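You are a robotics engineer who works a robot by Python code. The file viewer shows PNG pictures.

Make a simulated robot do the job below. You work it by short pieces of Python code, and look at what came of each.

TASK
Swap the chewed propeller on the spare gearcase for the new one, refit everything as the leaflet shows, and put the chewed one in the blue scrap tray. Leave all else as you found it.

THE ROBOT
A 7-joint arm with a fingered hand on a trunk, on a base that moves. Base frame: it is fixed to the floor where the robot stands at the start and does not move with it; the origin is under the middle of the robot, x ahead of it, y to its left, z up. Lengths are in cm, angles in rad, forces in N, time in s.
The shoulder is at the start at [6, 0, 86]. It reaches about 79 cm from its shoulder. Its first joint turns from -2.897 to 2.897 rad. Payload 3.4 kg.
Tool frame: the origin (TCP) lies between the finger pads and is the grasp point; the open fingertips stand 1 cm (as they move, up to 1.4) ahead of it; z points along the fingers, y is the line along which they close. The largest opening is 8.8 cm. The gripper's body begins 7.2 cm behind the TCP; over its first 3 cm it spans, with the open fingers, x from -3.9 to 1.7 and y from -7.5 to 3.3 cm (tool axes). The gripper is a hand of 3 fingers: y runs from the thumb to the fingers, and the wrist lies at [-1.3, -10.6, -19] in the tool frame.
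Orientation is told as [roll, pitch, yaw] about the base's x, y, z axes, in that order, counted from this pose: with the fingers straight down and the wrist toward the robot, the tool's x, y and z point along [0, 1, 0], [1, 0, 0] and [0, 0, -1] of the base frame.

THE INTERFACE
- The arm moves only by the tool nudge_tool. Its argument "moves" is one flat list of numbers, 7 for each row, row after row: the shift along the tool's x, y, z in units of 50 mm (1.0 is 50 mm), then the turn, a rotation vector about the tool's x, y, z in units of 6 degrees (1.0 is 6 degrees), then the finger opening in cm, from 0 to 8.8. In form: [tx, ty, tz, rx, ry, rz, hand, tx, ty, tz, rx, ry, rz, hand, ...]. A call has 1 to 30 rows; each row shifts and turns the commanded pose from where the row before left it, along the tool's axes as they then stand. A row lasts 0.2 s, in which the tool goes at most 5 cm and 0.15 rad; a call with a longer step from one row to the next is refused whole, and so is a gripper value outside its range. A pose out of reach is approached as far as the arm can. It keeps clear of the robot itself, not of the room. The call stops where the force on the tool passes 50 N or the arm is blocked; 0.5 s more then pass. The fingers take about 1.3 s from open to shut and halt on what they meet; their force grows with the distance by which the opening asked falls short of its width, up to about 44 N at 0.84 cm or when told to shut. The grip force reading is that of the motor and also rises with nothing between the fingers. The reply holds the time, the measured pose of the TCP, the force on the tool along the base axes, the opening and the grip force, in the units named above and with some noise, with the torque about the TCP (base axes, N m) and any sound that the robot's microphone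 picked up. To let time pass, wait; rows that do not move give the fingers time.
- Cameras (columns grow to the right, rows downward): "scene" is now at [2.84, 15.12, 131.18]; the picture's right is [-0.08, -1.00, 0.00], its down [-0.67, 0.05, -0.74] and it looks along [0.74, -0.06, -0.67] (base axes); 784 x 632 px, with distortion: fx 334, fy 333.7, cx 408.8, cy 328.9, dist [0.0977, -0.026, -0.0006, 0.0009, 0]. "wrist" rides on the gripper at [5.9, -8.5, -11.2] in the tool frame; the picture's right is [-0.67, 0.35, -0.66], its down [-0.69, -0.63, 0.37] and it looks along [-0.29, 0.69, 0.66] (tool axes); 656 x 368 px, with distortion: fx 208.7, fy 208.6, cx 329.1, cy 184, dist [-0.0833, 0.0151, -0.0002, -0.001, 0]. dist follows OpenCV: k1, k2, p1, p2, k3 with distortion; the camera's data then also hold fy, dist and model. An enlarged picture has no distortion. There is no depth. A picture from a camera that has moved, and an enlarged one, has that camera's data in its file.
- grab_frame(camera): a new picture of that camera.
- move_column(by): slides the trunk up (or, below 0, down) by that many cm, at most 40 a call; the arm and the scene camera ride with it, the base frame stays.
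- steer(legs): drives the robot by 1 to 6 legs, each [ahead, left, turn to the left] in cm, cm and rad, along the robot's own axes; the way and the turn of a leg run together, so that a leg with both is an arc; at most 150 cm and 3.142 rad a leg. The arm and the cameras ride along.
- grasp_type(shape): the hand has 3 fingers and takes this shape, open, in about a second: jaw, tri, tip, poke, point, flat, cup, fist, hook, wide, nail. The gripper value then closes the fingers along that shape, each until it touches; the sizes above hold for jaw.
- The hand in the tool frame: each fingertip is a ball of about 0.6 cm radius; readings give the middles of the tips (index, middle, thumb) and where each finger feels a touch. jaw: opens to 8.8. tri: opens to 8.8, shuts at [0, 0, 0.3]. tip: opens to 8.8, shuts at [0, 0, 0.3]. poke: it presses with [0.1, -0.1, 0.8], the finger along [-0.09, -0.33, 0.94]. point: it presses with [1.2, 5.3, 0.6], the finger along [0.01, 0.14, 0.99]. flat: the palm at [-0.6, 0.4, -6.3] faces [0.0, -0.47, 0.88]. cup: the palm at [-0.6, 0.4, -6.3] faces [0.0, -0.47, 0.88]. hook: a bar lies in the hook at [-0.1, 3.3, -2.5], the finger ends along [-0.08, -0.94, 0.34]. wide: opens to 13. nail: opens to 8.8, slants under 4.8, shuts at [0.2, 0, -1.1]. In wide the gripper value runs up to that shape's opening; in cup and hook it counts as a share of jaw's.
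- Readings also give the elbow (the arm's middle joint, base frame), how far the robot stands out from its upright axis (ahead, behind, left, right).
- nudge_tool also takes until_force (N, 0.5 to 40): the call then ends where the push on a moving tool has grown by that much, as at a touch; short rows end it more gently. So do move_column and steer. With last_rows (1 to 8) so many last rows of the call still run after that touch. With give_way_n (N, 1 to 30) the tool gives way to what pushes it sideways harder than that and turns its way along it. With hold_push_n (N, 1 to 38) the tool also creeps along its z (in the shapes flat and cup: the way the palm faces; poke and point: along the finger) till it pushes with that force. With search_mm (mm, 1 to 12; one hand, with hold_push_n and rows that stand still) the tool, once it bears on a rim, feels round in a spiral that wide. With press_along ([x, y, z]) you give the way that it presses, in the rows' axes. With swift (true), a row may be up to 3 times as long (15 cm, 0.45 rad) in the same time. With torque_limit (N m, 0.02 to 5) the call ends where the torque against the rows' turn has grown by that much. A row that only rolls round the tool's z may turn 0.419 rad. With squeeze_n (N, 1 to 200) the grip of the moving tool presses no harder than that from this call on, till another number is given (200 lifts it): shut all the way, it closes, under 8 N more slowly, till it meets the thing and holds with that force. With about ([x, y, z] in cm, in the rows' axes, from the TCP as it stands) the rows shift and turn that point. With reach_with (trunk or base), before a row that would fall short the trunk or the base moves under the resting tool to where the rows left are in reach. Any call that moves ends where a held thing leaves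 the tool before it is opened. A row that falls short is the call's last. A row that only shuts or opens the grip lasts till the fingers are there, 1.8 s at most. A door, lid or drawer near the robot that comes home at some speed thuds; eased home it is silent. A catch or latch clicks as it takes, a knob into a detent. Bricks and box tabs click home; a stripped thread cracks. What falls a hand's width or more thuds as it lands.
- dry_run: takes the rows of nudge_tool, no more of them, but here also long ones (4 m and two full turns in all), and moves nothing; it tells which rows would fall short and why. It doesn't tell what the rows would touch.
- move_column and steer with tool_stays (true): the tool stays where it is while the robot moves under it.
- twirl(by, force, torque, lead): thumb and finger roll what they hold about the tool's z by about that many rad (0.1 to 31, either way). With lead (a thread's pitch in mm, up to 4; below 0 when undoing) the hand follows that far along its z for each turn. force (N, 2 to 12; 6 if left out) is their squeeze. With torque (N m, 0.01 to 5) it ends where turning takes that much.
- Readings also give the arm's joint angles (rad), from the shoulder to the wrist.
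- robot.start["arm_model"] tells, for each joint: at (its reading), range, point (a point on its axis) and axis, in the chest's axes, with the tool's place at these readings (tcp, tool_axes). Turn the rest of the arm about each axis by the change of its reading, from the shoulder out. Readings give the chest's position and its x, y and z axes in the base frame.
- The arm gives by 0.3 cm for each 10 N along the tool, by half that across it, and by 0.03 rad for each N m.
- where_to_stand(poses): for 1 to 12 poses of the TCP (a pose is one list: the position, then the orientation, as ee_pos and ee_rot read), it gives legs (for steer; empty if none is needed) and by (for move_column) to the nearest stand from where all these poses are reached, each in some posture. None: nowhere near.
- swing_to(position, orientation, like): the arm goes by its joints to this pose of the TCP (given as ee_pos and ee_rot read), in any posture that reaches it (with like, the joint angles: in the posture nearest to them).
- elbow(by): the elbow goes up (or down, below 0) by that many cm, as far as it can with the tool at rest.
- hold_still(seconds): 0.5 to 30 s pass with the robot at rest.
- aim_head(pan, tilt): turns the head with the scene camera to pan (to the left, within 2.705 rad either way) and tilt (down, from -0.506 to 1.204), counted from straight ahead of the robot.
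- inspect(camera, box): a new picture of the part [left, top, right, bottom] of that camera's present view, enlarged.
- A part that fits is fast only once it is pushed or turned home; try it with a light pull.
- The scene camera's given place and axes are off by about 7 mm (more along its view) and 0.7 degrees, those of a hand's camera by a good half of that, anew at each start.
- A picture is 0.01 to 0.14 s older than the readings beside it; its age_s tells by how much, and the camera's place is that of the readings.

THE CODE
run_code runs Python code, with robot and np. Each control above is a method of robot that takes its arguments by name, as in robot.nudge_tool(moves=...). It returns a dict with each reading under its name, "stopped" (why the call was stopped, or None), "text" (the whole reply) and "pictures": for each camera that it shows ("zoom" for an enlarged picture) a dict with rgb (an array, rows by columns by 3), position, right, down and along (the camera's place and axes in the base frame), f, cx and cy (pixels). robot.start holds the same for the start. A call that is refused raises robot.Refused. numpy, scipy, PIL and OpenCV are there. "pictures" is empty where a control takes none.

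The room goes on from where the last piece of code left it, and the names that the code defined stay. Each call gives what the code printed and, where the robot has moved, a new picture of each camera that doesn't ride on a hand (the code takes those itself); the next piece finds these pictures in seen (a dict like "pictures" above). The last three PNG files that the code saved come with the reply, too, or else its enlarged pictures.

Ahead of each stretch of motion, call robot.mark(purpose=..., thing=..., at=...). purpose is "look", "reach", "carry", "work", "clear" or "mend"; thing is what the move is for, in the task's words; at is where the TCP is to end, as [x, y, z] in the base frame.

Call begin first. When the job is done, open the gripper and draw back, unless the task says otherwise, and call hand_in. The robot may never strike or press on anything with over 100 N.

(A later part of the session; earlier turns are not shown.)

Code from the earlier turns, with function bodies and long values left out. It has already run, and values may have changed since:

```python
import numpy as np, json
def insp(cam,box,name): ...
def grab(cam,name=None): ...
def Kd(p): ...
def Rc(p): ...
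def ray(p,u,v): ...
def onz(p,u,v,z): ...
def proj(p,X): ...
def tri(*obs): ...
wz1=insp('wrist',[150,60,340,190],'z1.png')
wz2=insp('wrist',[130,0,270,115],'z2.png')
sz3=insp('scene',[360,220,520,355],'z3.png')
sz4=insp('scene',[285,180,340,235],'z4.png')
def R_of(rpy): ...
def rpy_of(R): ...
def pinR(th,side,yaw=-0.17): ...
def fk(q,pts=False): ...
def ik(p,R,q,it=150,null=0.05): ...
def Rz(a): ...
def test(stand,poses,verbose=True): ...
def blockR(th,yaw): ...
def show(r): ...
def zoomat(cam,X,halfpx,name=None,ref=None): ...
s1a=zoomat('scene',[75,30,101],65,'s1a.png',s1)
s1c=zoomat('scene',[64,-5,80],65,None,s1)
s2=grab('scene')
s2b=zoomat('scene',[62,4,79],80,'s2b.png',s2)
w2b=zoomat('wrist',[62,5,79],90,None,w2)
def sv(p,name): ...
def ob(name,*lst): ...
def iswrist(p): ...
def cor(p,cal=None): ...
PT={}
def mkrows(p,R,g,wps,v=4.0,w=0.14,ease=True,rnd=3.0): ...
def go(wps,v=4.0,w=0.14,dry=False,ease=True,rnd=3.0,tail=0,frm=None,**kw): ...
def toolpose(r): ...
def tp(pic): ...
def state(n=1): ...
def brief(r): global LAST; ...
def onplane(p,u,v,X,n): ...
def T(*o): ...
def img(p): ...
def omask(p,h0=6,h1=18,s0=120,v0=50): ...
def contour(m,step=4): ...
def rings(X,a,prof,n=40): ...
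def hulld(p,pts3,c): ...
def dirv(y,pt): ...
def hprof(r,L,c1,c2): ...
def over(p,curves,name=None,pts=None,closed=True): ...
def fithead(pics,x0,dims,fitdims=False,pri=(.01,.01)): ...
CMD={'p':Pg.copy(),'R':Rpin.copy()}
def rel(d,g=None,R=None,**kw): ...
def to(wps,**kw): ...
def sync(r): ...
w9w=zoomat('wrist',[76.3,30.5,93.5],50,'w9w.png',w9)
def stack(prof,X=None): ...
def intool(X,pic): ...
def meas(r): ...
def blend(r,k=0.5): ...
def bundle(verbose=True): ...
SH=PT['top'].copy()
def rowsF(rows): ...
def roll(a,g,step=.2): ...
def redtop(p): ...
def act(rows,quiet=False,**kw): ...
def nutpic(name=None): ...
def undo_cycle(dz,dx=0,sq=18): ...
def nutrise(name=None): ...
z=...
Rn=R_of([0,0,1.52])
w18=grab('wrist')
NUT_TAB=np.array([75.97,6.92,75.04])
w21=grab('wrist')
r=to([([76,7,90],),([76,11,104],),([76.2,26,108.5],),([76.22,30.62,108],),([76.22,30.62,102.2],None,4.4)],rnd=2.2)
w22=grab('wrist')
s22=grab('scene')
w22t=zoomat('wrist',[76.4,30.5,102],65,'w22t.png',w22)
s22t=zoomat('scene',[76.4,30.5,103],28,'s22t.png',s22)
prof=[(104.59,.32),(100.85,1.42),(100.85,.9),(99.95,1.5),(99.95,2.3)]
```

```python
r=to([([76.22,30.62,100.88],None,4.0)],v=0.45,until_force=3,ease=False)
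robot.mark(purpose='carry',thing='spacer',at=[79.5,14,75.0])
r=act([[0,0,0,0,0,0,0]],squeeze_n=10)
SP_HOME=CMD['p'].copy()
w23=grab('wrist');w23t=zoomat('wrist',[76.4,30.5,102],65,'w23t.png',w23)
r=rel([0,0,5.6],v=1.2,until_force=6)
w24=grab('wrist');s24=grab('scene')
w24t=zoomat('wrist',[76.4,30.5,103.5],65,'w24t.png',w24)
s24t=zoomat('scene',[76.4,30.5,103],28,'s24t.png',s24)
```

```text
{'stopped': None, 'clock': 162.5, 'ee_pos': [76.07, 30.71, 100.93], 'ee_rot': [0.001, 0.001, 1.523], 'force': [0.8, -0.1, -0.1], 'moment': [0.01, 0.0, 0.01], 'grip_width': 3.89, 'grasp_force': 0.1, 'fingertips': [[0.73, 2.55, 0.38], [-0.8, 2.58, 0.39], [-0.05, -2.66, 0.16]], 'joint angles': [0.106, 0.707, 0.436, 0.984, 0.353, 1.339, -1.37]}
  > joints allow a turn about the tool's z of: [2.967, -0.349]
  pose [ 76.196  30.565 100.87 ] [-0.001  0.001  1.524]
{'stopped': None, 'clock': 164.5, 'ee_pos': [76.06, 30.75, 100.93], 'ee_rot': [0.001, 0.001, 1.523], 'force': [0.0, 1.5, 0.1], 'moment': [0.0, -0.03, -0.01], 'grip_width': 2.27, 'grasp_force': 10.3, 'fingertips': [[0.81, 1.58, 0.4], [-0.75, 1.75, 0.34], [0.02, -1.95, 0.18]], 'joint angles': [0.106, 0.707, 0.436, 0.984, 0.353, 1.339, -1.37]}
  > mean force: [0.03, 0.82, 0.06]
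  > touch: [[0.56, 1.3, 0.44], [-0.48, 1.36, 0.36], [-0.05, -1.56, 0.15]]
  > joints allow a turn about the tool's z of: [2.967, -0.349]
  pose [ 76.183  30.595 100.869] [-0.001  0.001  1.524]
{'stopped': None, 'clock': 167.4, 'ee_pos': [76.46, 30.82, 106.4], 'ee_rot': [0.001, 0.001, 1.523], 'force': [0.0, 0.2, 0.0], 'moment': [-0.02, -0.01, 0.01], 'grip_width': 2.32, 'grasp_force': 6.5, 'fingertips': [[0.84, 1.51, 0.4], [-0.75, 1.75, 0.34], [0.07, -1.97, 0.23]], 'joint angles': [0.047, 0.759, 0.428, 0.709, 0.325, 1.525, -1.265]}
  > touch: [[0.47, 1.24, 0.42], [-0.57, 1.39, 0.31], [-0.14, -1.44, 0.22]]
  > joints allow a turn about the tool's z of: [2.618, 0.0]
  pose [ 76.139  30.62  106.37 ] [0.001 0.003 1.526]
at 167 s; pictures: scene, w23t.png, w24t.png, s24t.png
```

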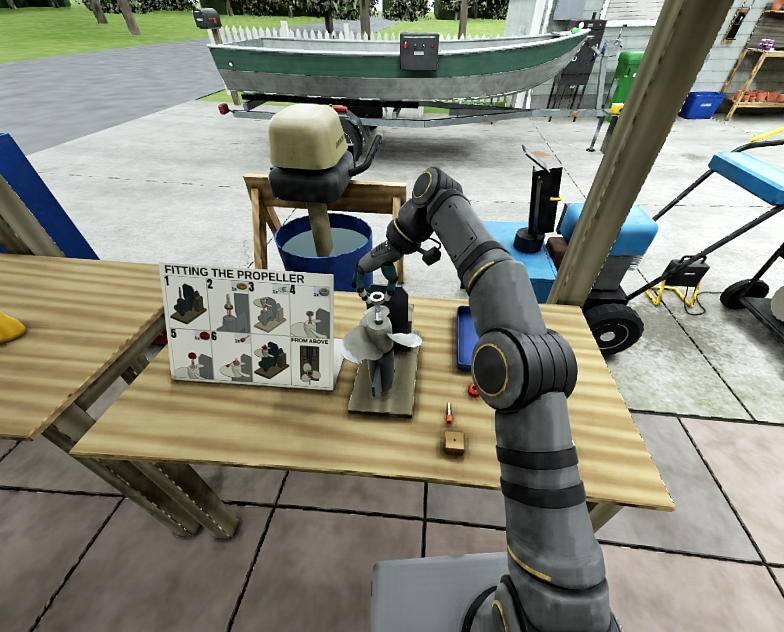

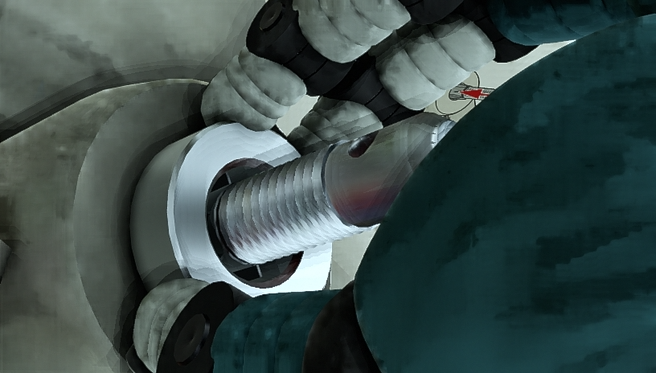

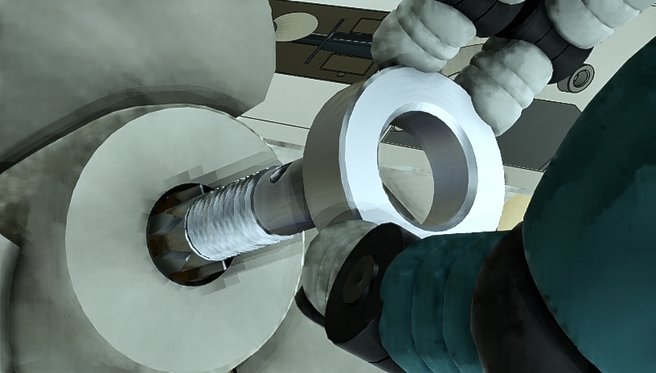

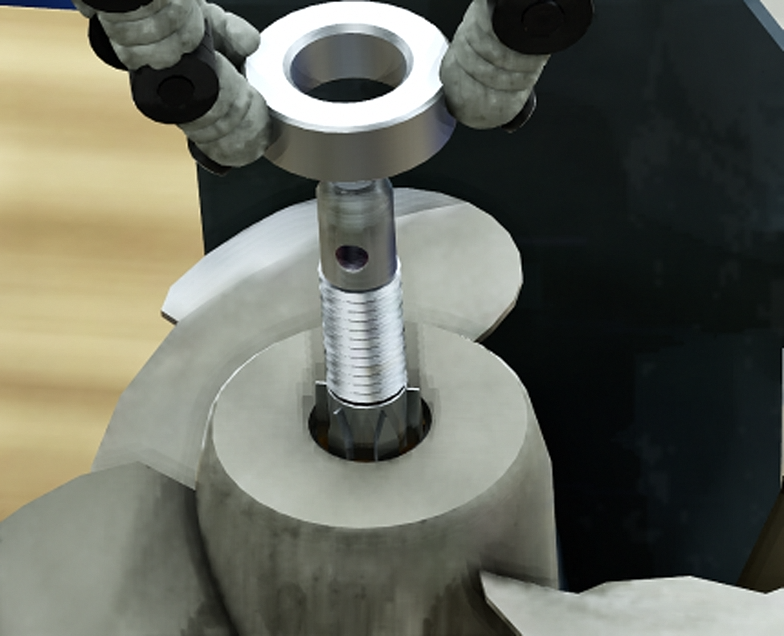

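```python
r=to([([76.5,27,107.3],),([79,15,104],),([79.3,13.8,92],),([79.3,13.8,76.2],)])
r=to([([79.3,13.8,74.4],)],v=0.3,until_force=2.5,ease=False)
SP_TAB=CMD['p'].copy()
robot.mark(purpose='clear',thing='spacer',at=[79.3,13.8,80])
r=act([[0,0,0,0,0,0,4.3]],quiet=True)
w25=grab('wrist');w25t=zoomat('wrist',SP_TAB,60,'w25t.png',w25)
s25=grab('scene');s25t=zoomat('scene',[76.4,30.5,97],65,'s25t.png',s25)
s25u=zoomat('scene',[76.4,30.5,101],20,'s25u.png',s25)
```

```text
{'stopped': None, 'clock': 171.0, 'ee_pos': [79.19, 13.8, 76.1], 'ee_rot': [0.003, 0.001, 1.523], 'force': [-0.2, 0.8, -0.3], 'moment': [0.02, 0.01, 0.03], 'grip_width': 2.22, 'grasp_force': 7.7, 'fingertips': [[0.72, 1.49, 0.27], [-0.74, 1.87, 0.44], [0.06, -1.95, 0.23]], 'joint angles': [0.38, 1.21, 0.382, 0.923, 0.302, 1.173, -1.88]}
  > touch: [[0.35, 1.11, 0.39], [-0.55, 1.47, 0.4], [-0.28, -1.48, 0.15]]
  > joints allow a turn about the tool's z of: [1.745, -0.175]
  pose [79.211 13.611 76.115] [0.002 0.001 1.524]
{'stopped': "stopped in row 6: the force on the tool changed by as much as was asked; the commanded pose now lies on the row's line, as far along as the tool got", 'clock': 172.8, 'ee_pos': [79.23, 13.89, 75.0], 'ee_rot': [0.001, 0.001, 1.523], 'force': [0.6, -1.2, -0.4], 'moment': [0.01, -0.02, 0.0], 'grip_width': 2.27, 'grasp_force': 8.6, 'fingertips': [[0.72, 1.52, 0.4], [-0.79, 1.74, 0.38], [0.1, -1.84, 0.29]], 'joint angles': [0.375, 1.236, 0.38, 0.908, 0.3, 1.164, -1.887]}
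  > touch: [[0.51, 1.2, 0.34], [-0.61, 1.38, 0.3], [-0.07, -1.49, 0.21]]
  > joints allow a turn about the tool's z of: [1.745, -0.175]
  > stopped in row 6: the force on the tool changed by as much as was asked; the commanded pose now lies on the row's line, as far along as the tool got
  pose [79.22  13.616 75.169] [0.001 0.002 1.524]
175.1 None [79.19, 13.93, 74.98] [0.001, 0.0, 1.523] F [0.3, 0.4, 1.0] [-0.11, -0.06, 0.25] M [0.0, -0.01, -0.02] 4.27 []
at 175 s; pictures: scene, w25t.png, s25t.png, s25u.png
```

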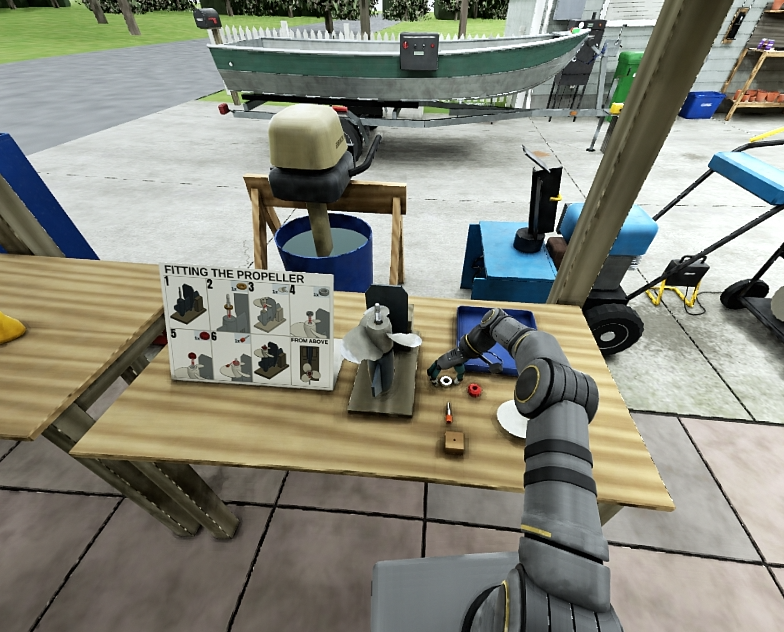

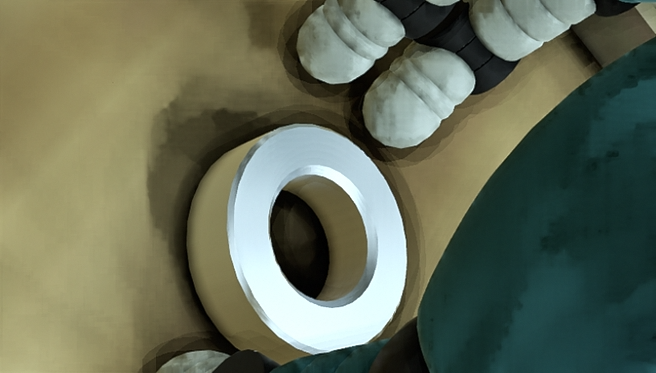

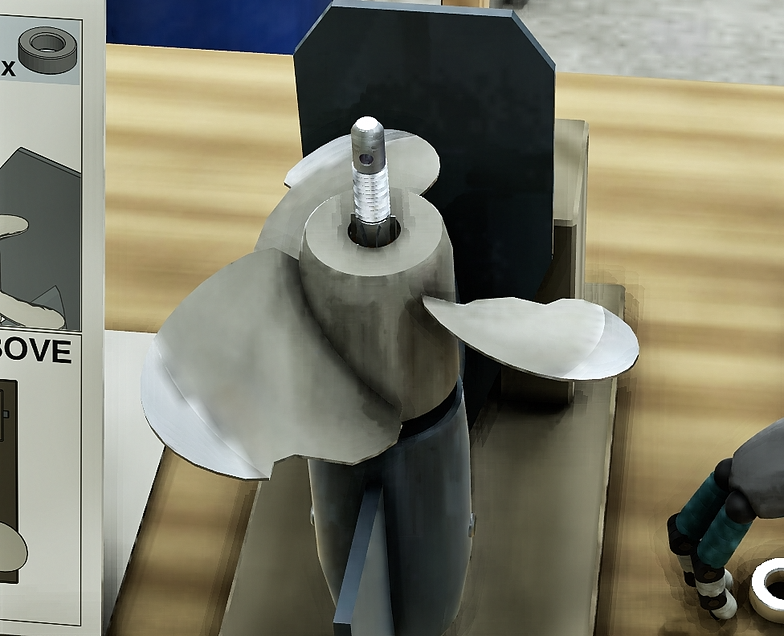

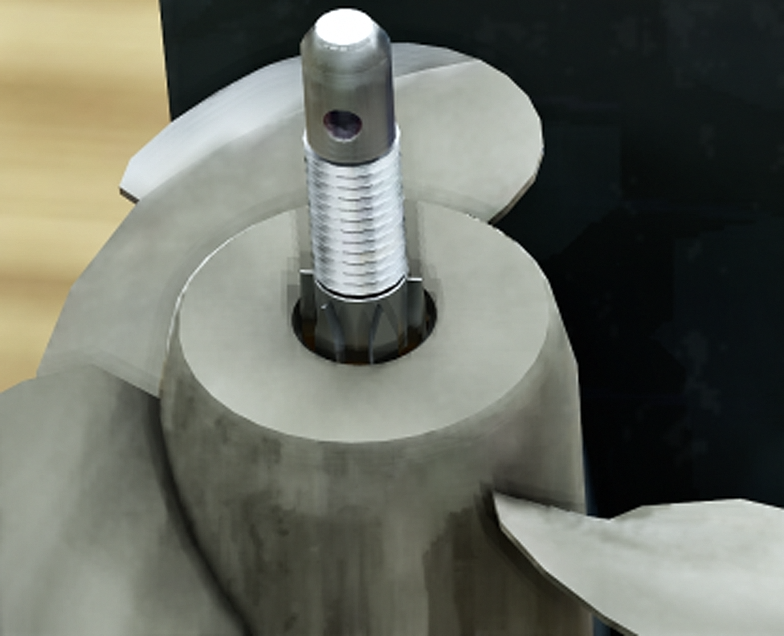

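```python
def oncyl(p,u,v,C,r):
    o,w=ray(cor(p),u,v);d=o[:2]-np.array(C)[:2];a=w[:2]@w[:2];b=2*d@w[:2];c=d@d-r*r
    t=(-b-np.sqrt(max(b*b-4*a*c,0)))/(2*a);X=o+t*w
    return X,np.degrees(np.arctan2(X[1]-C[1],X[0]-C[0]))%360
print('old right root',oncyl(s25u,495,492,SH,2.68),oncyl(s1a,423,372,SH,2.68),oncyl(sz4,450,440,SH,2.68))
for u,v in [(290,400),(320,455),(360,500),(398,527)]: print(' old left root',oncyl(s1a,u,v,SH,2.72))
B=PT['bore']
print('new root',oncyl(s1c,389,332,B,2.68),oncyl(s2b,568,265,B,2.68),oncyl(sz3,538,434,B,2.68))
for u,v in [(281,300),(290,370),(302,415)]: print(' new left root',oncyl(s1c,u,v,B,2.72))
for u,v in [(301,271),(423,281),(325,306),(381,308)]: print('spline',oncyl(s25u,u,v,SH,.78))
prof=[(99.95,2.3),(98.95,2.62),(97,2.7),(93.0,2.7)]
over(s1a,stack(prof),'a.png')
over(s1c,stack([(81.14,2.3),(81.14,.9),(80.14,2.62),(74.15,2.7)],B),'b.png')
over(w9w,stack([(93.0,2.7),(93,2.3),(93,1.7),(92.4,1.7),(92.2,2.5)]),'c.png')
```

```text
old right root (array([74.166, 29.029, 98.755]), np.float64(216.28528632574796)) (array([74.181, 29.009, 98.74 ]), np.float64(216.8288383344861)) (array([74.088, 29.141, 98.816]), np.float64(213.36112612721618))
 old left root (array([75.04 , 33.012, 97.348]), np.float64(118.20987120007602))
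 old left root (array([74.119, 32.204, 95.972]), np.float64(144.2452535932856))
 old left root (array([73.648, 31.089, 94.603]), np.float64(169.9657841205718))
 old left root (array([73.678, 29.991, 93.508]), np.float64(193.25407213202186))
new root (array([62.82 , -5.057, 79.951]), np.float64(167.92856543475892)) (array([62.827, -5.021, 80.013]), np.float64(167.14356168179125)) (array([62.861, -4.89 , 80.041]), np.float64(164.2551398323663))
 new left root (array([65.418, -2.897, 78.578]), np.float64(90.46204139786309))
 new left root (array([64.048, -3.281, 76.557]), np.float64(120.79853522422948))
 new left root (array([63.335, -3.895, 74.976]), np.float64(140.72046138828568))
spline (array([ 76.039,  31.34 , 100.934]), np.float64(111.60962347172055))
spline (array([ 76.343,  29.831, 100.423]), np.float64(271.27575285834916))
spline (array([ 75.683,  31.056, 100.647]), np.float64(145.5400497426659))
spline (array([ 75.59 ,  30.357, 100.659]), np.float64(199.33670359949227))
at 175 s; pictures: a.png, b.png, c.png
```

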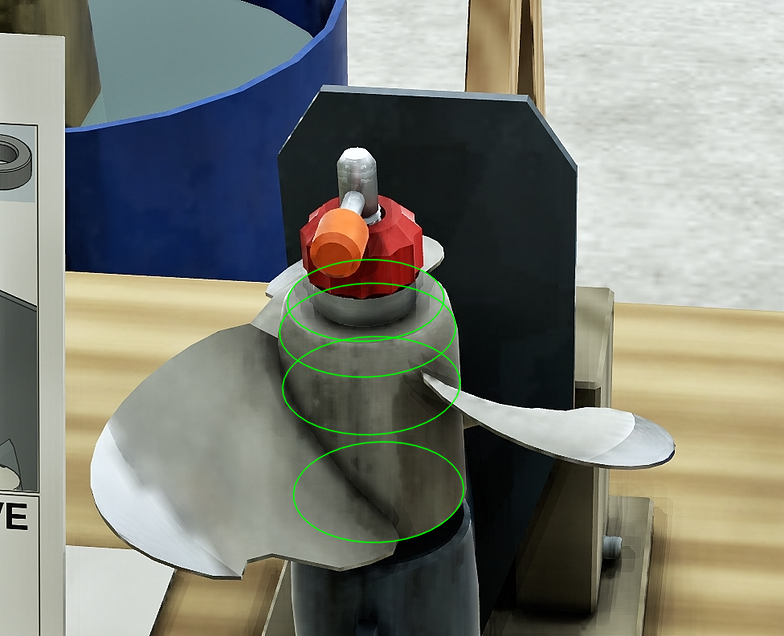

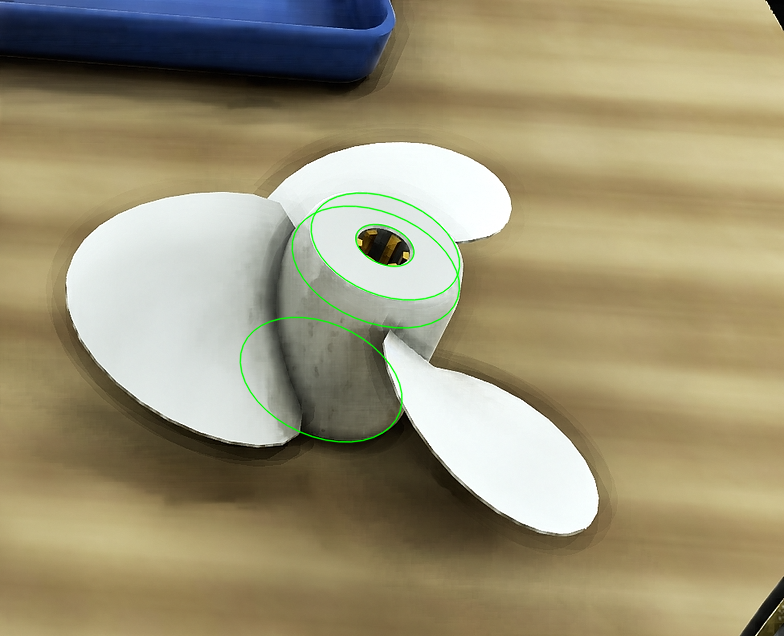

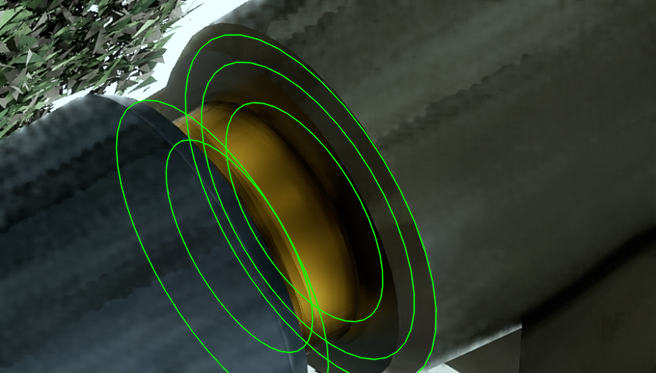

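```python
SP_TAB=np.array([79.22,13.77,75.07]);CMD['p']=SP_TAB.copy();CMD['R']=Rn.copy()
Rp=R_of([0,0,1.19]);Pp=np.array([76.25,30.62,98.65])
robot.mark(purpose='reach',thing='chewed propeller',at=list(Pp))
wp=[([79.2,13.8,90],None,4.5),([78.5,15,104],None,6),([76.5,26,108.5],Rp,7.3),([Pp[0],Pp[1],108],),([Pp[0],Pp[1],100.2],)]
to(wp+[([Pp[0],Pp[1],112.5],)],dry=True,rnd=2.2)
r=to(wp,rnd=2.2)
w26=grab('wrist');s26=grab('scene')
w26t=zoomat('wrist',[76.4,30.5,100],90,'w26t.png',w26)
s26t=zoomat('scene',[76.4,30.5,101],40,'s26t.png',s26)
over(w26t,stack([(99.95,2.3),(99.95,.9)]),'w26t.png')
```

```text
19 every row is in reach
fingertips at the last pose, as now bent (base frame): [[76.6, 33.5, 112.1], [78.0, 32.9, 112.0], [75.2, 28.1, 112.2]]
{'stopped': None, 'clock': 178.9, 'ee_pos': [76.13, 30.7, 100.22], 'ee_rot': [0.008, 0.001, 1.196], 'force': [0.7, 1.0, 0.6], 'moment': [-0.02, 0.02, -0.01], 'grip_width': 7.04, 'grasp_force': 0.1, 'fingertips': [[0.75, 4.14, 0.36], [-0.73, 4.14, 0.32], [-0.04, -4.29, 0.18]], 'joint angles': [0.159, 0.543, 0.447, 1.264, 0.365, 1.045, -1.138]}
  > joints allow a turn about the tool's z of: [2.618, -0.698]
  pose [ 75.994  30.663 100.126] [ 0.006 -0.001  1.196]
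at 179 s; pictures: scene, s26t.png, w26t.png
```

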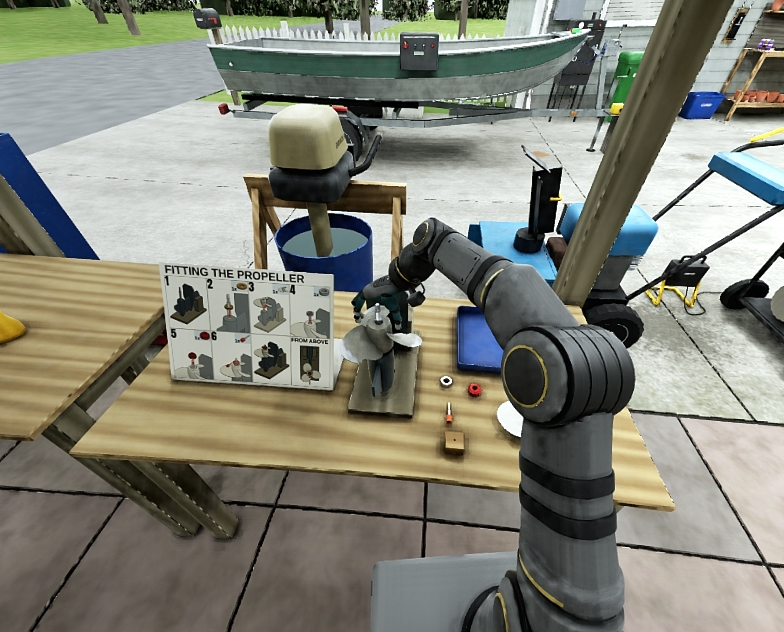

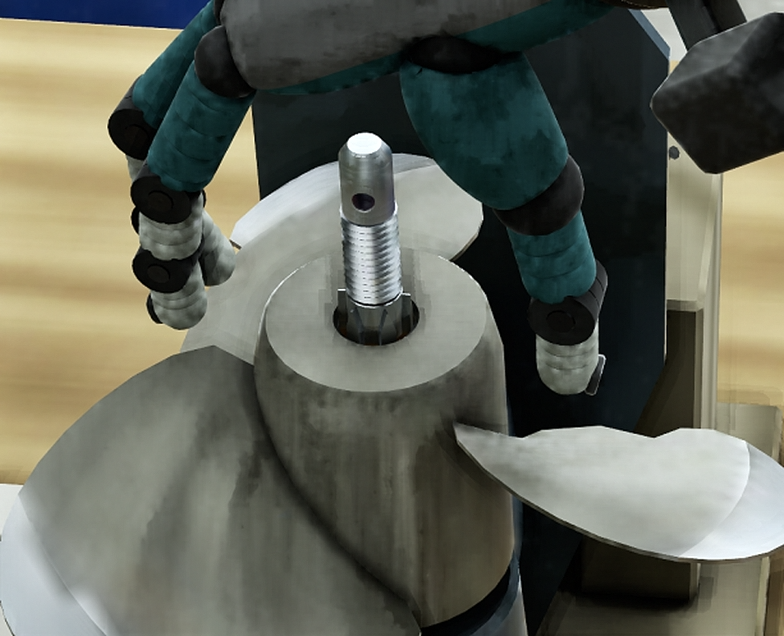

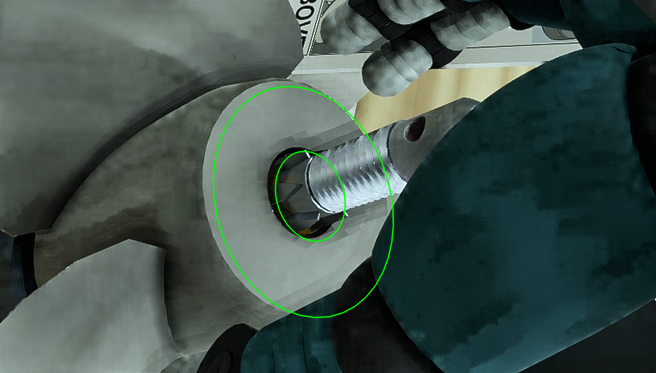

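```python
blend(r,0.7)
r=to([(Pp,Rp,6.8)],v=0.5,until_force=3,ease=False)
robot.mark(purpose='work',thing='chewed propeller',at=list(Pp+[0,0,13.5]))
r=act([[0,0,0,0,0,0,0]],squeeze_n=32)
PP_HOME=CMD['p'].copy()
w27=grab('wrist');w27t=zoomat('wrist',[76.4,30.5,100],90,None,w27)
s27=grab('scene');s27t=zoomat('scene',[76.4,30.5,101],40,'s27t.png',s27)
r=rel([0,0,4.5],v=0.9,until_force=22)
s28=grab('scene');s28t=zoomat('scene',[76.4,30.5,98],50,'s28t.png',s28)
w28=grab('wrist','w28.png')
```

```text
{'stopped': None, 'clock': 180.2, 'ee_pos': [76.4, 30.7, 98.65], 'ee_rot': [-0.004, -0.003, 1.195], 'force': [-0.7, -0.9, 0.2], 'moment': [0.05, 0.0, 0.0], 'grip_width': 6.67, 'grasp_force': 0.0, 'fingertips': [[0.7, 4.0, 0.25], [-0.75, 4.06, 0.29], [-0.06, -4.01, 0.29]], 'joint angles': [0.164, 0.555, 0.449, 1.295, 0.368, 1.002, -1.164]}
  > joints allow a turn about the tool's z of: [2.618, -0.698]
  pose [76.41  30.616 98.753] [-0.003 -0.004  1.193]
{'stopped': None, 'clock': 182.0, 'ee_pos': [76.37, 30.7, 98.66], 'ee_rot': [-0.002, -0.001, 1.195], 'force': [-0.9, -0.4, 0.9], 'moment': [-0.08, 0.02, -0.02], 'grip_width': 3.88, 'grasp_force': 32.7, 'fingertips': [[0.79, 2.91, 0.38], [-0.8, 2.98, 0.28], [-0.01, -2.91, 0.33]], 'joint angles': [0.162, 0.555, 0.447, 1.295, 0.367, 1.002, -1.162]}
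  > mean force: [0.01, 0.22, 0.1]
  > touch: [[0.84, 2.69, 0.32], [-0.8, 2.62, 0.35], [-0.04, -2.66, 0.27]]
  > joints allow a turn about the tool's z of: [2.618, -0.698]
  pose [76.379 30.615 98.759] [-0.003 -0.003  1.193]
{'stopped': None, 'clock': 184.8, 'ee_pos': [76.4, 30.62, 103.02], 'ee_rot': [0.0, 0.0, 1.186], 'force': [-2.3, 0.9, -4.2], 'moment': [0.02, 0.01, -0.01], 'grip_width': 3.83, 'grasp_force': 31.8, 'fingertips': [[0.93, 2.92, 0.41], [-0.8, 2.98, 0.28], [-0.01, -2.91, 0.33]], 'joint angles': [0.141, 0.538, 0.438, 1.175, 0.344, 1.119, -1.084]}
  > touch: [[0.81, 2.7, 0.29], [-0.78, 2.57, 0.33], [0.02, -2.65, 0.34]]
  > joints allow a turn about the tool's z of: [2.443, -0.524]
  pose [ 76.281  30.638 103.099] [-0.     0.001  1.186]
at 185 s; pictures: scene, s27t.png, s28t.png, w28.png
```

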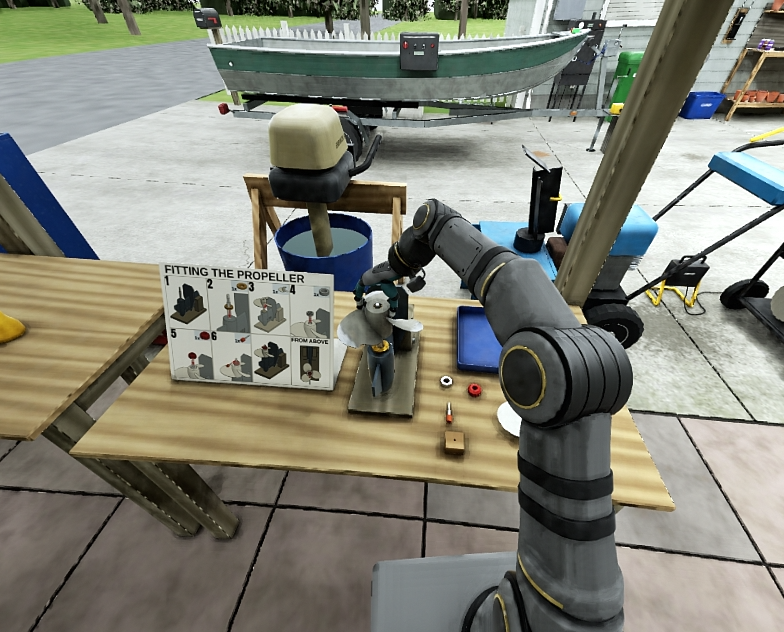

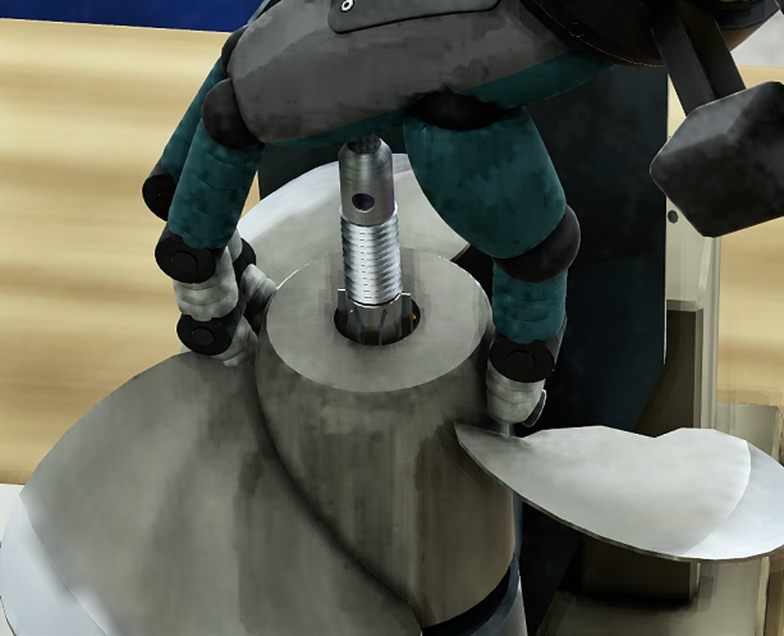

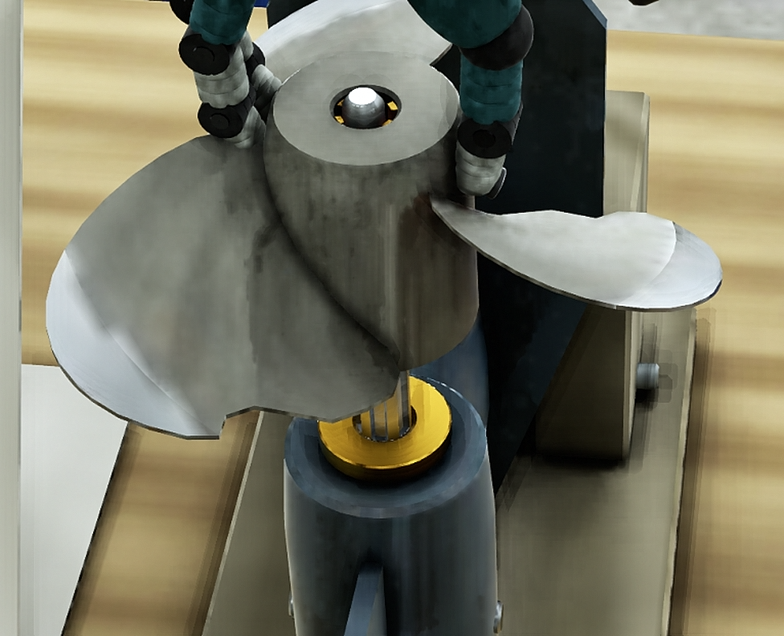

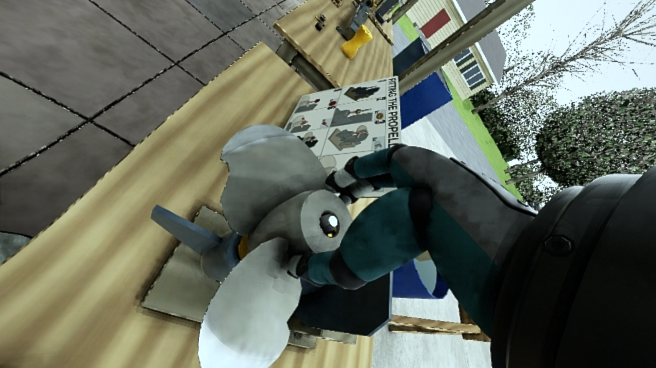

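```python
for u,v in [(268,68),(593,88),(612,288),(224,260)]: print('tray',onz(cor(sz3),u,v,76.7))
for u,v in [(457,307),(533,310),(547,374),(458,367)]: print('tray',onz(cor(s2),u,v,76.7))
robot.mark(purpose='carry',thing='chewed propeller',at=[94,-3.5,80.2])
r=to([([76.2,30.63,112.0],)],v=1.5,until_force=12)
s29=grab('scene');s29t=zoomat('scene',[76.4,30.5,104],60,'s29t.png',s29)
w29=grab('wrist','w29.png');w29t=zoomat('wrist',CMD['p'],80,'w29t.png',w29)
```

```text
tray [109.093   4.956  76.7  ]
tray [104.937 -18.159  76.7  ]
tray [ 80.109 -13.482  76.7  ]
tray [84.36  9.69 76.7 ]
tray [108.592   5.52   76.7  ]
tray [105.477 -18.756  76.7  ]
tray [ 78.98 -13.14  76.7 ]
tray [82.715  9.939 76.7  ]
{'stopped': None, 'clock': 188.9, 'ee_pos': [76.3, 30.69, 112.07], 'ee_rot': [-0.001, 0.0, 1.186], 'force': [-0.1, 0.2, -4.0], 'moment': [-0.01, 0.04, 0.03], 'grip_width': 3.77, 'grasp_force': 31.9, 'fingertips': [[0.73, 2.89, 0.27], [-0.8, 2.98, 0.28], [-0.01, -2.91, 0.33]], 'joint angles': [0.051, 0.611, 0.415, 0.754, 0.276, 1.421, -0.927]}
  > touch: [[0.56, 2.64, 0.31], [-0.84, 2.72, 0.33], [-0.04, -2.68, 0.25]]
  > joints allow a turn about the tool's z of: [2.094, -0.175]
  pose [ 76.329  30.566 112.186] [-0.002  0.002  1.186]
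at 189 s; pictures: scene, s29t.png, w29.png, w29t.png
```

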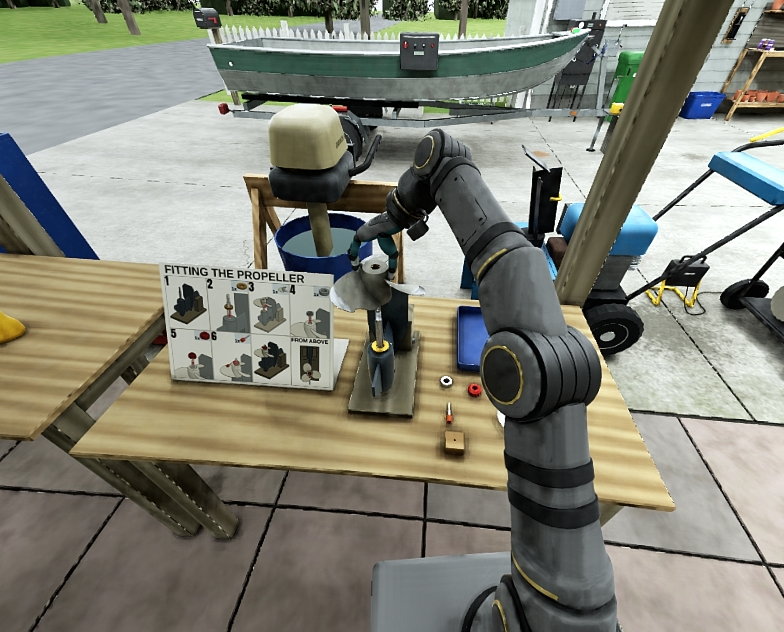

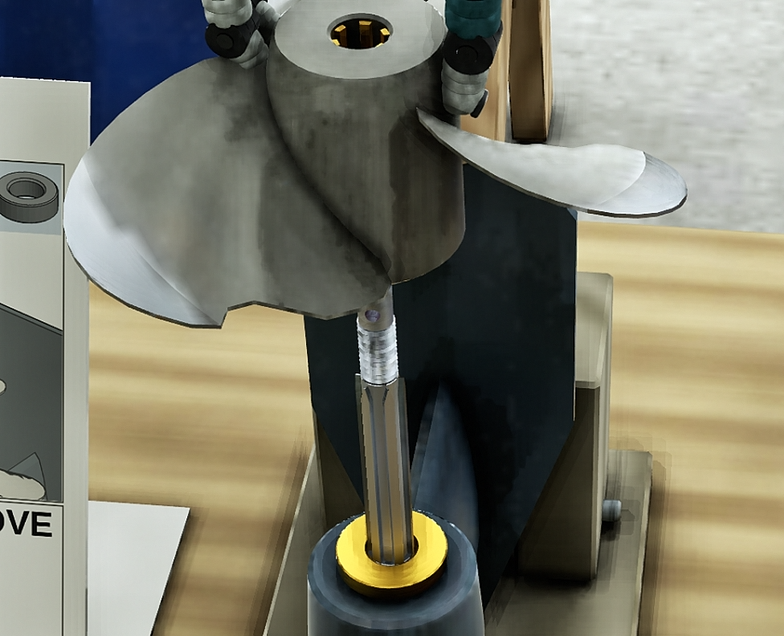

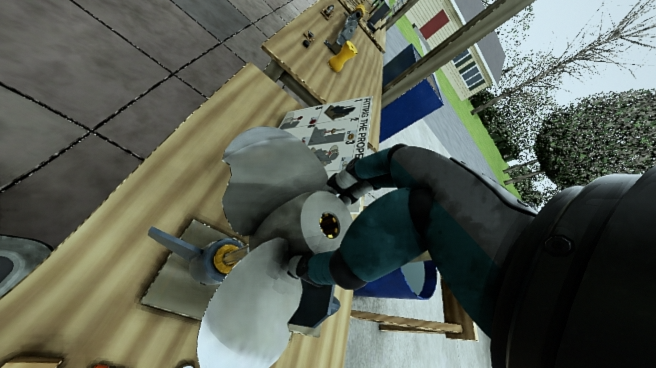

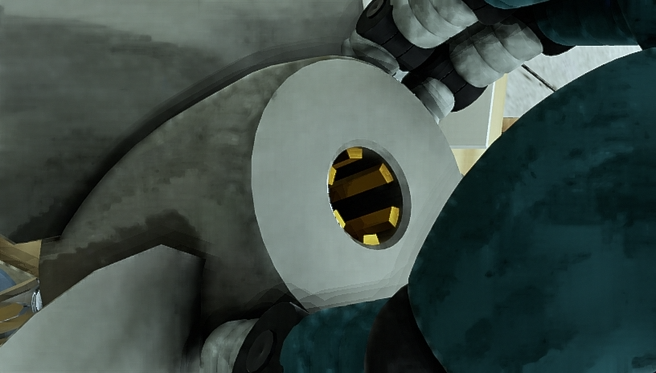

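```python
Rt=R_of([0,0,0.2]);Pt=np.array([92.6,-3.9,80.05])
wp=[([77,22,112.5],R_of([0,0,1.0])),([83,6,108],R_of([0,0,.5])),([92.6,-3.9,92],Rt),([92.6,-3.9,81.6],Rt)]
to(wp,dry=True,v=3.6)
p0,R0=CMD['p'].copy(),CMD['R'].copy()
rows,_=mkrows(p0,R0,0,wp,3.6);ok='every row is in reach' in robot.dry_run(moves=rowsF(rows))['text']
if ok:
    r=to(wp,v=3.6)
    w30=grab('wrist','w30.png')
    r=to([([92.6,-3.9,79.2],)],v=0.35,until_force=4,ease=False)
    w31=grab('wrist','w31.png')
    s31=grab('scene');s31t=zoomat('scene',[76.4,30.5,98],50,'s31t.png',s31)
```

```text
19 would fall short: row 13, 14, 15 (row 13: the arm is stretched; short by 1.9 cm and 0.017 rad; no clear posture reaches the last pose from here; it does with the base 10.0 cm ahead and 0.0 to the left; it does with the tool turned by [0.105, -0.506, 0.0] rad about the base axes; with reach_with the robot looks for a place from which the rows are in reach)
fingertips at the last pose, as now bent (base frame): [[95.4, -2.6, 81.3], [95.7, -4.1, 81.3], [89.8, -4.5, 81.3]]
at 189 s; pictures: scene
```

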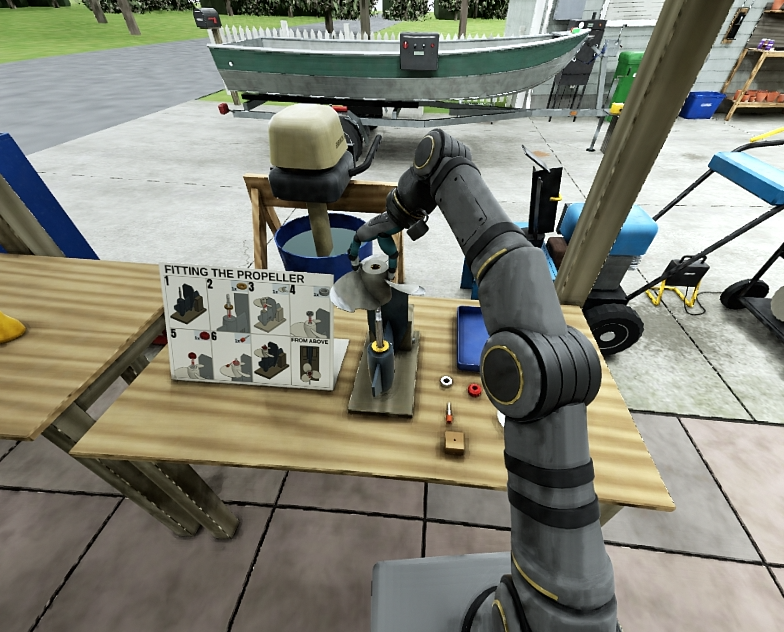

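```python
print('FL rim',T((sz3,226,259),(wz1,345,88)),T((sz3,226,259),(wz2,483,285)))
print('BL rim',T((sz3,268,68),(wz1,462,66)))
print('BR rim',T((sz3,591,88),(wz1,551,187)))
print('FR rim',T((sz3,609,287),(wz1,456,244)))
for u,v in [(300,268),(450,279),(580,287)]: print('front rim',onz(cor(sz3),u,v,76.7))
for u,v in [(232,215),(255,110)]: print('left rim',onz(cor(sz3),u,v,76.7))
# propeller radius: outline of new one seen from nearly above
for z in (75.5,77.5):
    print(z,[round(float(np.linalg.norm(onz(cor(w2b),u,v,z)[:2]-B[:2])),1) for u,v in [(377,180),(390,152),(420,140),(580,210),(570,187),(572,232),(425,344),(410,315),(450,343)]])
for yaw in (-0.1,-0.27,-0.4):
    test((21.0,13.86,0,101.07),[(str((yaw,x,y)),[x,y,81],R_of([0,0,yaw])) for x,y in [(91,-2.5),(91.7,-3),(92.5,-3)]])
```

```text
FL rim (array([83.77,  9.55, 77.02]), [0.13, 0.13]) (array([84.04,  9.59, 76.98]), [0.0, 0.0])
BL rim (array([107.05,   5.08,  77.54]), [0.2, 0.2])
BR rim (array([103.11, -17.46,  77.61]), [0.07, 0.07])
FR rim (array([ 78.37, -13.  ,  77.47]), [0.5, 0.5])
front rim [83.244  5.112 76.7  ]
front rim [81.581 -3.859 76.7  ]
front rim [ 80.318 -11.57   76.7  ]
left rim [89.432  8.868 76.7  ]
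left rim [102.927   6.375  76.7  ]
75.5 [8.8, 9.8, 9.6, 10.6, 10.3, 9.6, 9.3, 7.6, 9.1]
77.5 [8.8, 9.7, 9.3, 9.7, 9.4, 8.8, 9.5, 8.0, 9.3]
  (-0.1, 91, -2.5) 0.0 0.7 [ 0.2   1.2  -0.26  0.73  0.55  0.62 -0.47] elbow [ 52.   8. 107.]
  (-0.1, 91.7, -3) 0.0 0.56 [ 0.23  1.27 -0.24  0.6   0.5   0.68 -0.42] elbow [ 52.   7. 105.]
  (-0.1, 92.5, -3) 0.0 0.34 [ 0.26  1.39 -0.23  0.38  0.43  0.76 -0.34] elbow [ 52.   6. 102.]
  (-0.27, 91, -2.5) 0.0 0.75 [ 0.15  1.18 -0.3   0.79  0.41  0.57 -0.18] elbow [ 52.   9. 108.]
  (-0.27, 91.7, -3) 0.0 0.63 [ 0.18  1.24 -0.28  0.67  0.36  0.61 -0.14] elbow [ 52.   8. 106.]
  (-0.27, 92.5, -3) 0.0 0.48 [ 0.2   1.32 -0.25  0.51  0.31  0.68 -0.09] elbow [ 52.   8. 104.]
  (-0.4, 91, -2.5) 0.0 0.76 [ 0.11  1.18 -0.32  0.79  0.27  0.56  0.08] elbow [ 52.  10. 108.]
  (-0.4, 91.7, -3) 0.0 0.64 [ 0.14  1.24 -0.3   0.68  0.23  0.61  0.1 ] elbow [ 52.   9. 107.]
  (-0.4, 92.5, -3) 0.0 0.49 [ 0.17  1.31 -0.27  0.53  0.18  0.68  0.14] elbow [ 53.   9. 105.]
at 189 s; pictures: none, as the robot has not moved
```

```python
Rt=R_of([0,0,-0.27]);Pt=np.array([92.5,-3.4,80.05])
wp=[([77,22,112.5],R_of([0,0,0.9])),([81,7,106],R_of([0,0,.3])),([90.5,-2.5,90],Rt),([92.5,-3.4,85],Rt),([92.5,-3.4,81.6],Rt)]
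p0,R0=CMD['p'].copy(),CMD['R'].copy()
rows,_=mkrows(p0,R0,0,wp+[([92.5,-3.4,79.5],)],3.6,rnd=2);tx=robot.dry_run(moves=rowsF(rows))['text'];print(tx)
if 'every row is in reach' in tx:
    r=to(wp,v=3.6,rnd=2)
    w30=grab('wrist','w30.png')
    r=to([([92.5,-3.4,79.2],)],v=0.35,until_force=4,ease=False)
    w31=grab('wrist','w31.png')
    s31=grab('scene');s31t=zoomat('scene',[76.4,30.5,98],50,'s31t.png',s31)
```

```text
every row is in reach
fingertips at the last pose, as now bent (base frame): [[95.6, -3.5, 79.2], [95.2, -4.9, 79.3], [89.8, -2.6, 79.2]]
{'stopped': None, 'clock': 194.0, 'ee_pos': [92.86, -3.43, 81.53], 'ee_rot': [0.0, -0.003, -0.271], 'force': [-0.8, 0.1, -4.7], 'moment': [-0.03, 0.0, -0.02], 'grip_width': 3.74, 'grasp_force': 32.3, 'fingertips': [[0.73, 2.89, 0.27], [-0.8, 2.98, 0.28], [-0.01, -2.91, 0.33]], 'joint angles': [0.243, 1.326, -0.12, 0.468, 0.147, 0.702, -0.042]}
  > touch: [[0.72, 2.71, 0.36], [-0.66, 2.65, 0.21], [0.09, -2.76, 0.33]]
  > joints allow a turn about the tool's z of: [0.349, -0.175]
  pose [92.836 -3.417 81.524] [ 0.001 -0.002 -0.273]
{'stopped': "stopped in row 6: the force on the tool changed by as much as was asked; the commanded pose now lies on the row's line, as far along as the tool got", 'clock': 195.8, 'ee_pos': [92.74, -3.33, 80.3], 'ee_rot': [0.0, -0.001, -0.271], 'force': [-0.2, 0.2, -1.5], 'moment': [0.06, 0.01, 0.01], 'grip_width': 3.74, 'grasp_force': 32.0, 'fingertips': [[0.73, 2.89, 0.27], [-0.8, 2.98, 0.28], [-0.01, -2.91, 0.33]], 'joint angles': [0.243, 1.342, -0.117, 0.475, 0.147, 0.681, -0.044]}
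  > touch: [[0.63, 2.67, 0.29], [-0.68, 2.68, 0.3], [-0.01, -2.7, 0.3]]
  > joints allow a turn about the tool's z of: [0.349, -0.175]
  > stopped in row 6: the force on the tool changed by as much as was asked; the commanded pose now lies on the row's line, as far along as the tool got
  pose [92.767 -3.503 80.419] [-0.001 -0.002 -0.271]
at 196 s; pictures: scene, w30.png, w31.png, s31t.png
```

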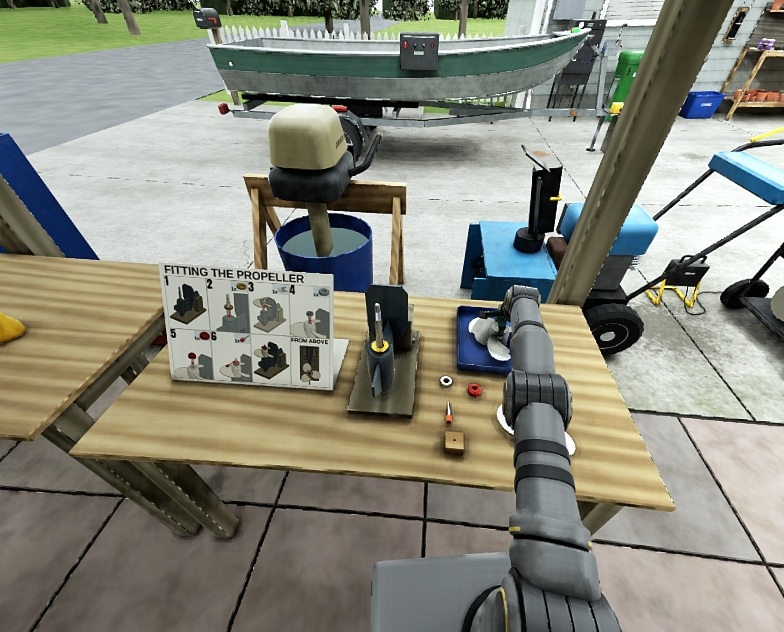

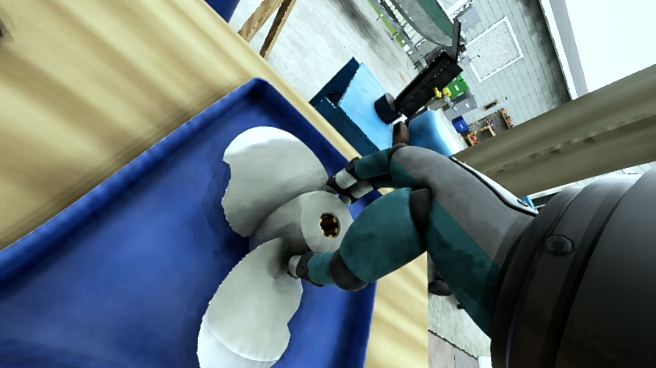

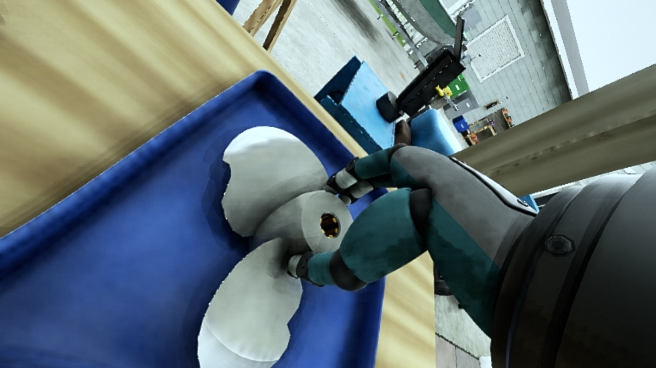

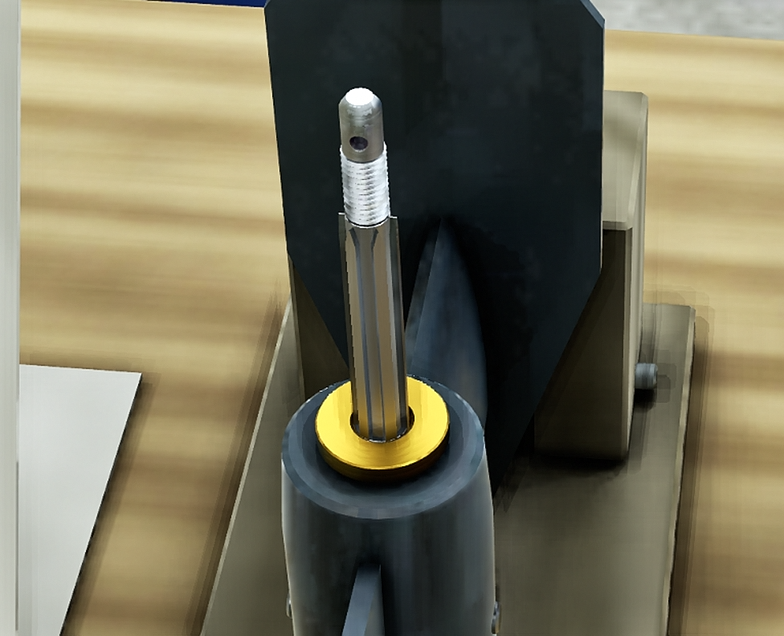

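```python
robot.mark(purpose='clear',thing='chewed propeller',at=[92.4,-3.4,85])
r=act([[0,0,0,0,0,0,7.3]],quiet=True)
CMD['R']=meas(r)[1]
Rq=R_of([0,0,0.352]);Pq=np.array([65.4,-5.6,79.84])
robot.mark(purpose='reach',thing='new propeller',at=list(Pq))
wp=[([92.4,-3.4,85.5],),([87,-3.8,87.5],),([66,-5.6,87],Rq),([65.4,-5.6,85.5],),([65.4,-5.6,81.6],)]
r=to(wp,rnd=1.8,v=3.5)
w32=grab('wrist');s32=grab('scene')
w32t=zoomat('wrist',B,80,'w32t.png',w32)
over(w32t,stack([(81.14,2.3),(81.14,.9)],B),'a.png')
s32t=zoomat('scene',[92,-3,77],60,'s32t.png',s32)
```

```text
197.4 None [92.71, -3.36, 80.32] [0.0, -0.003, -0.271] F [0.3, 0.5, -0.6] [0.26, -0.02, -0.25] M [-0.01, 0.02, -0.01] 7.36 []
{'stopped': None, 'clock': 201.2, 'ee_pos': [65.17, -5.71, 81.76], 'ee_rot': [0.003, 0.001, 0.351], 'force': [-0.7, 0.7, 0.1], 'moment': [0.0, 0.0, 0.02], 'grip_width': 7.37, 'grasp_force': 0.0, 'fingertips': [[0.74, 4.21, 0.39], [-0.8, 4.27, 0.4], [-0.03, -4.41, 0.19]], 'joint angles': [1.302, 0.592, 0.689, 1.965, 0.501, 0.442, -1.539]}
  > joints allow a turn about the tool's z of: [6.283, -2.793]
  pose [65.263 -5.872 81.87 ] [0.002 0.003 0.35 ]
at 201 s; pictures: scene, w32t.png, a.png, s32t.png
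```

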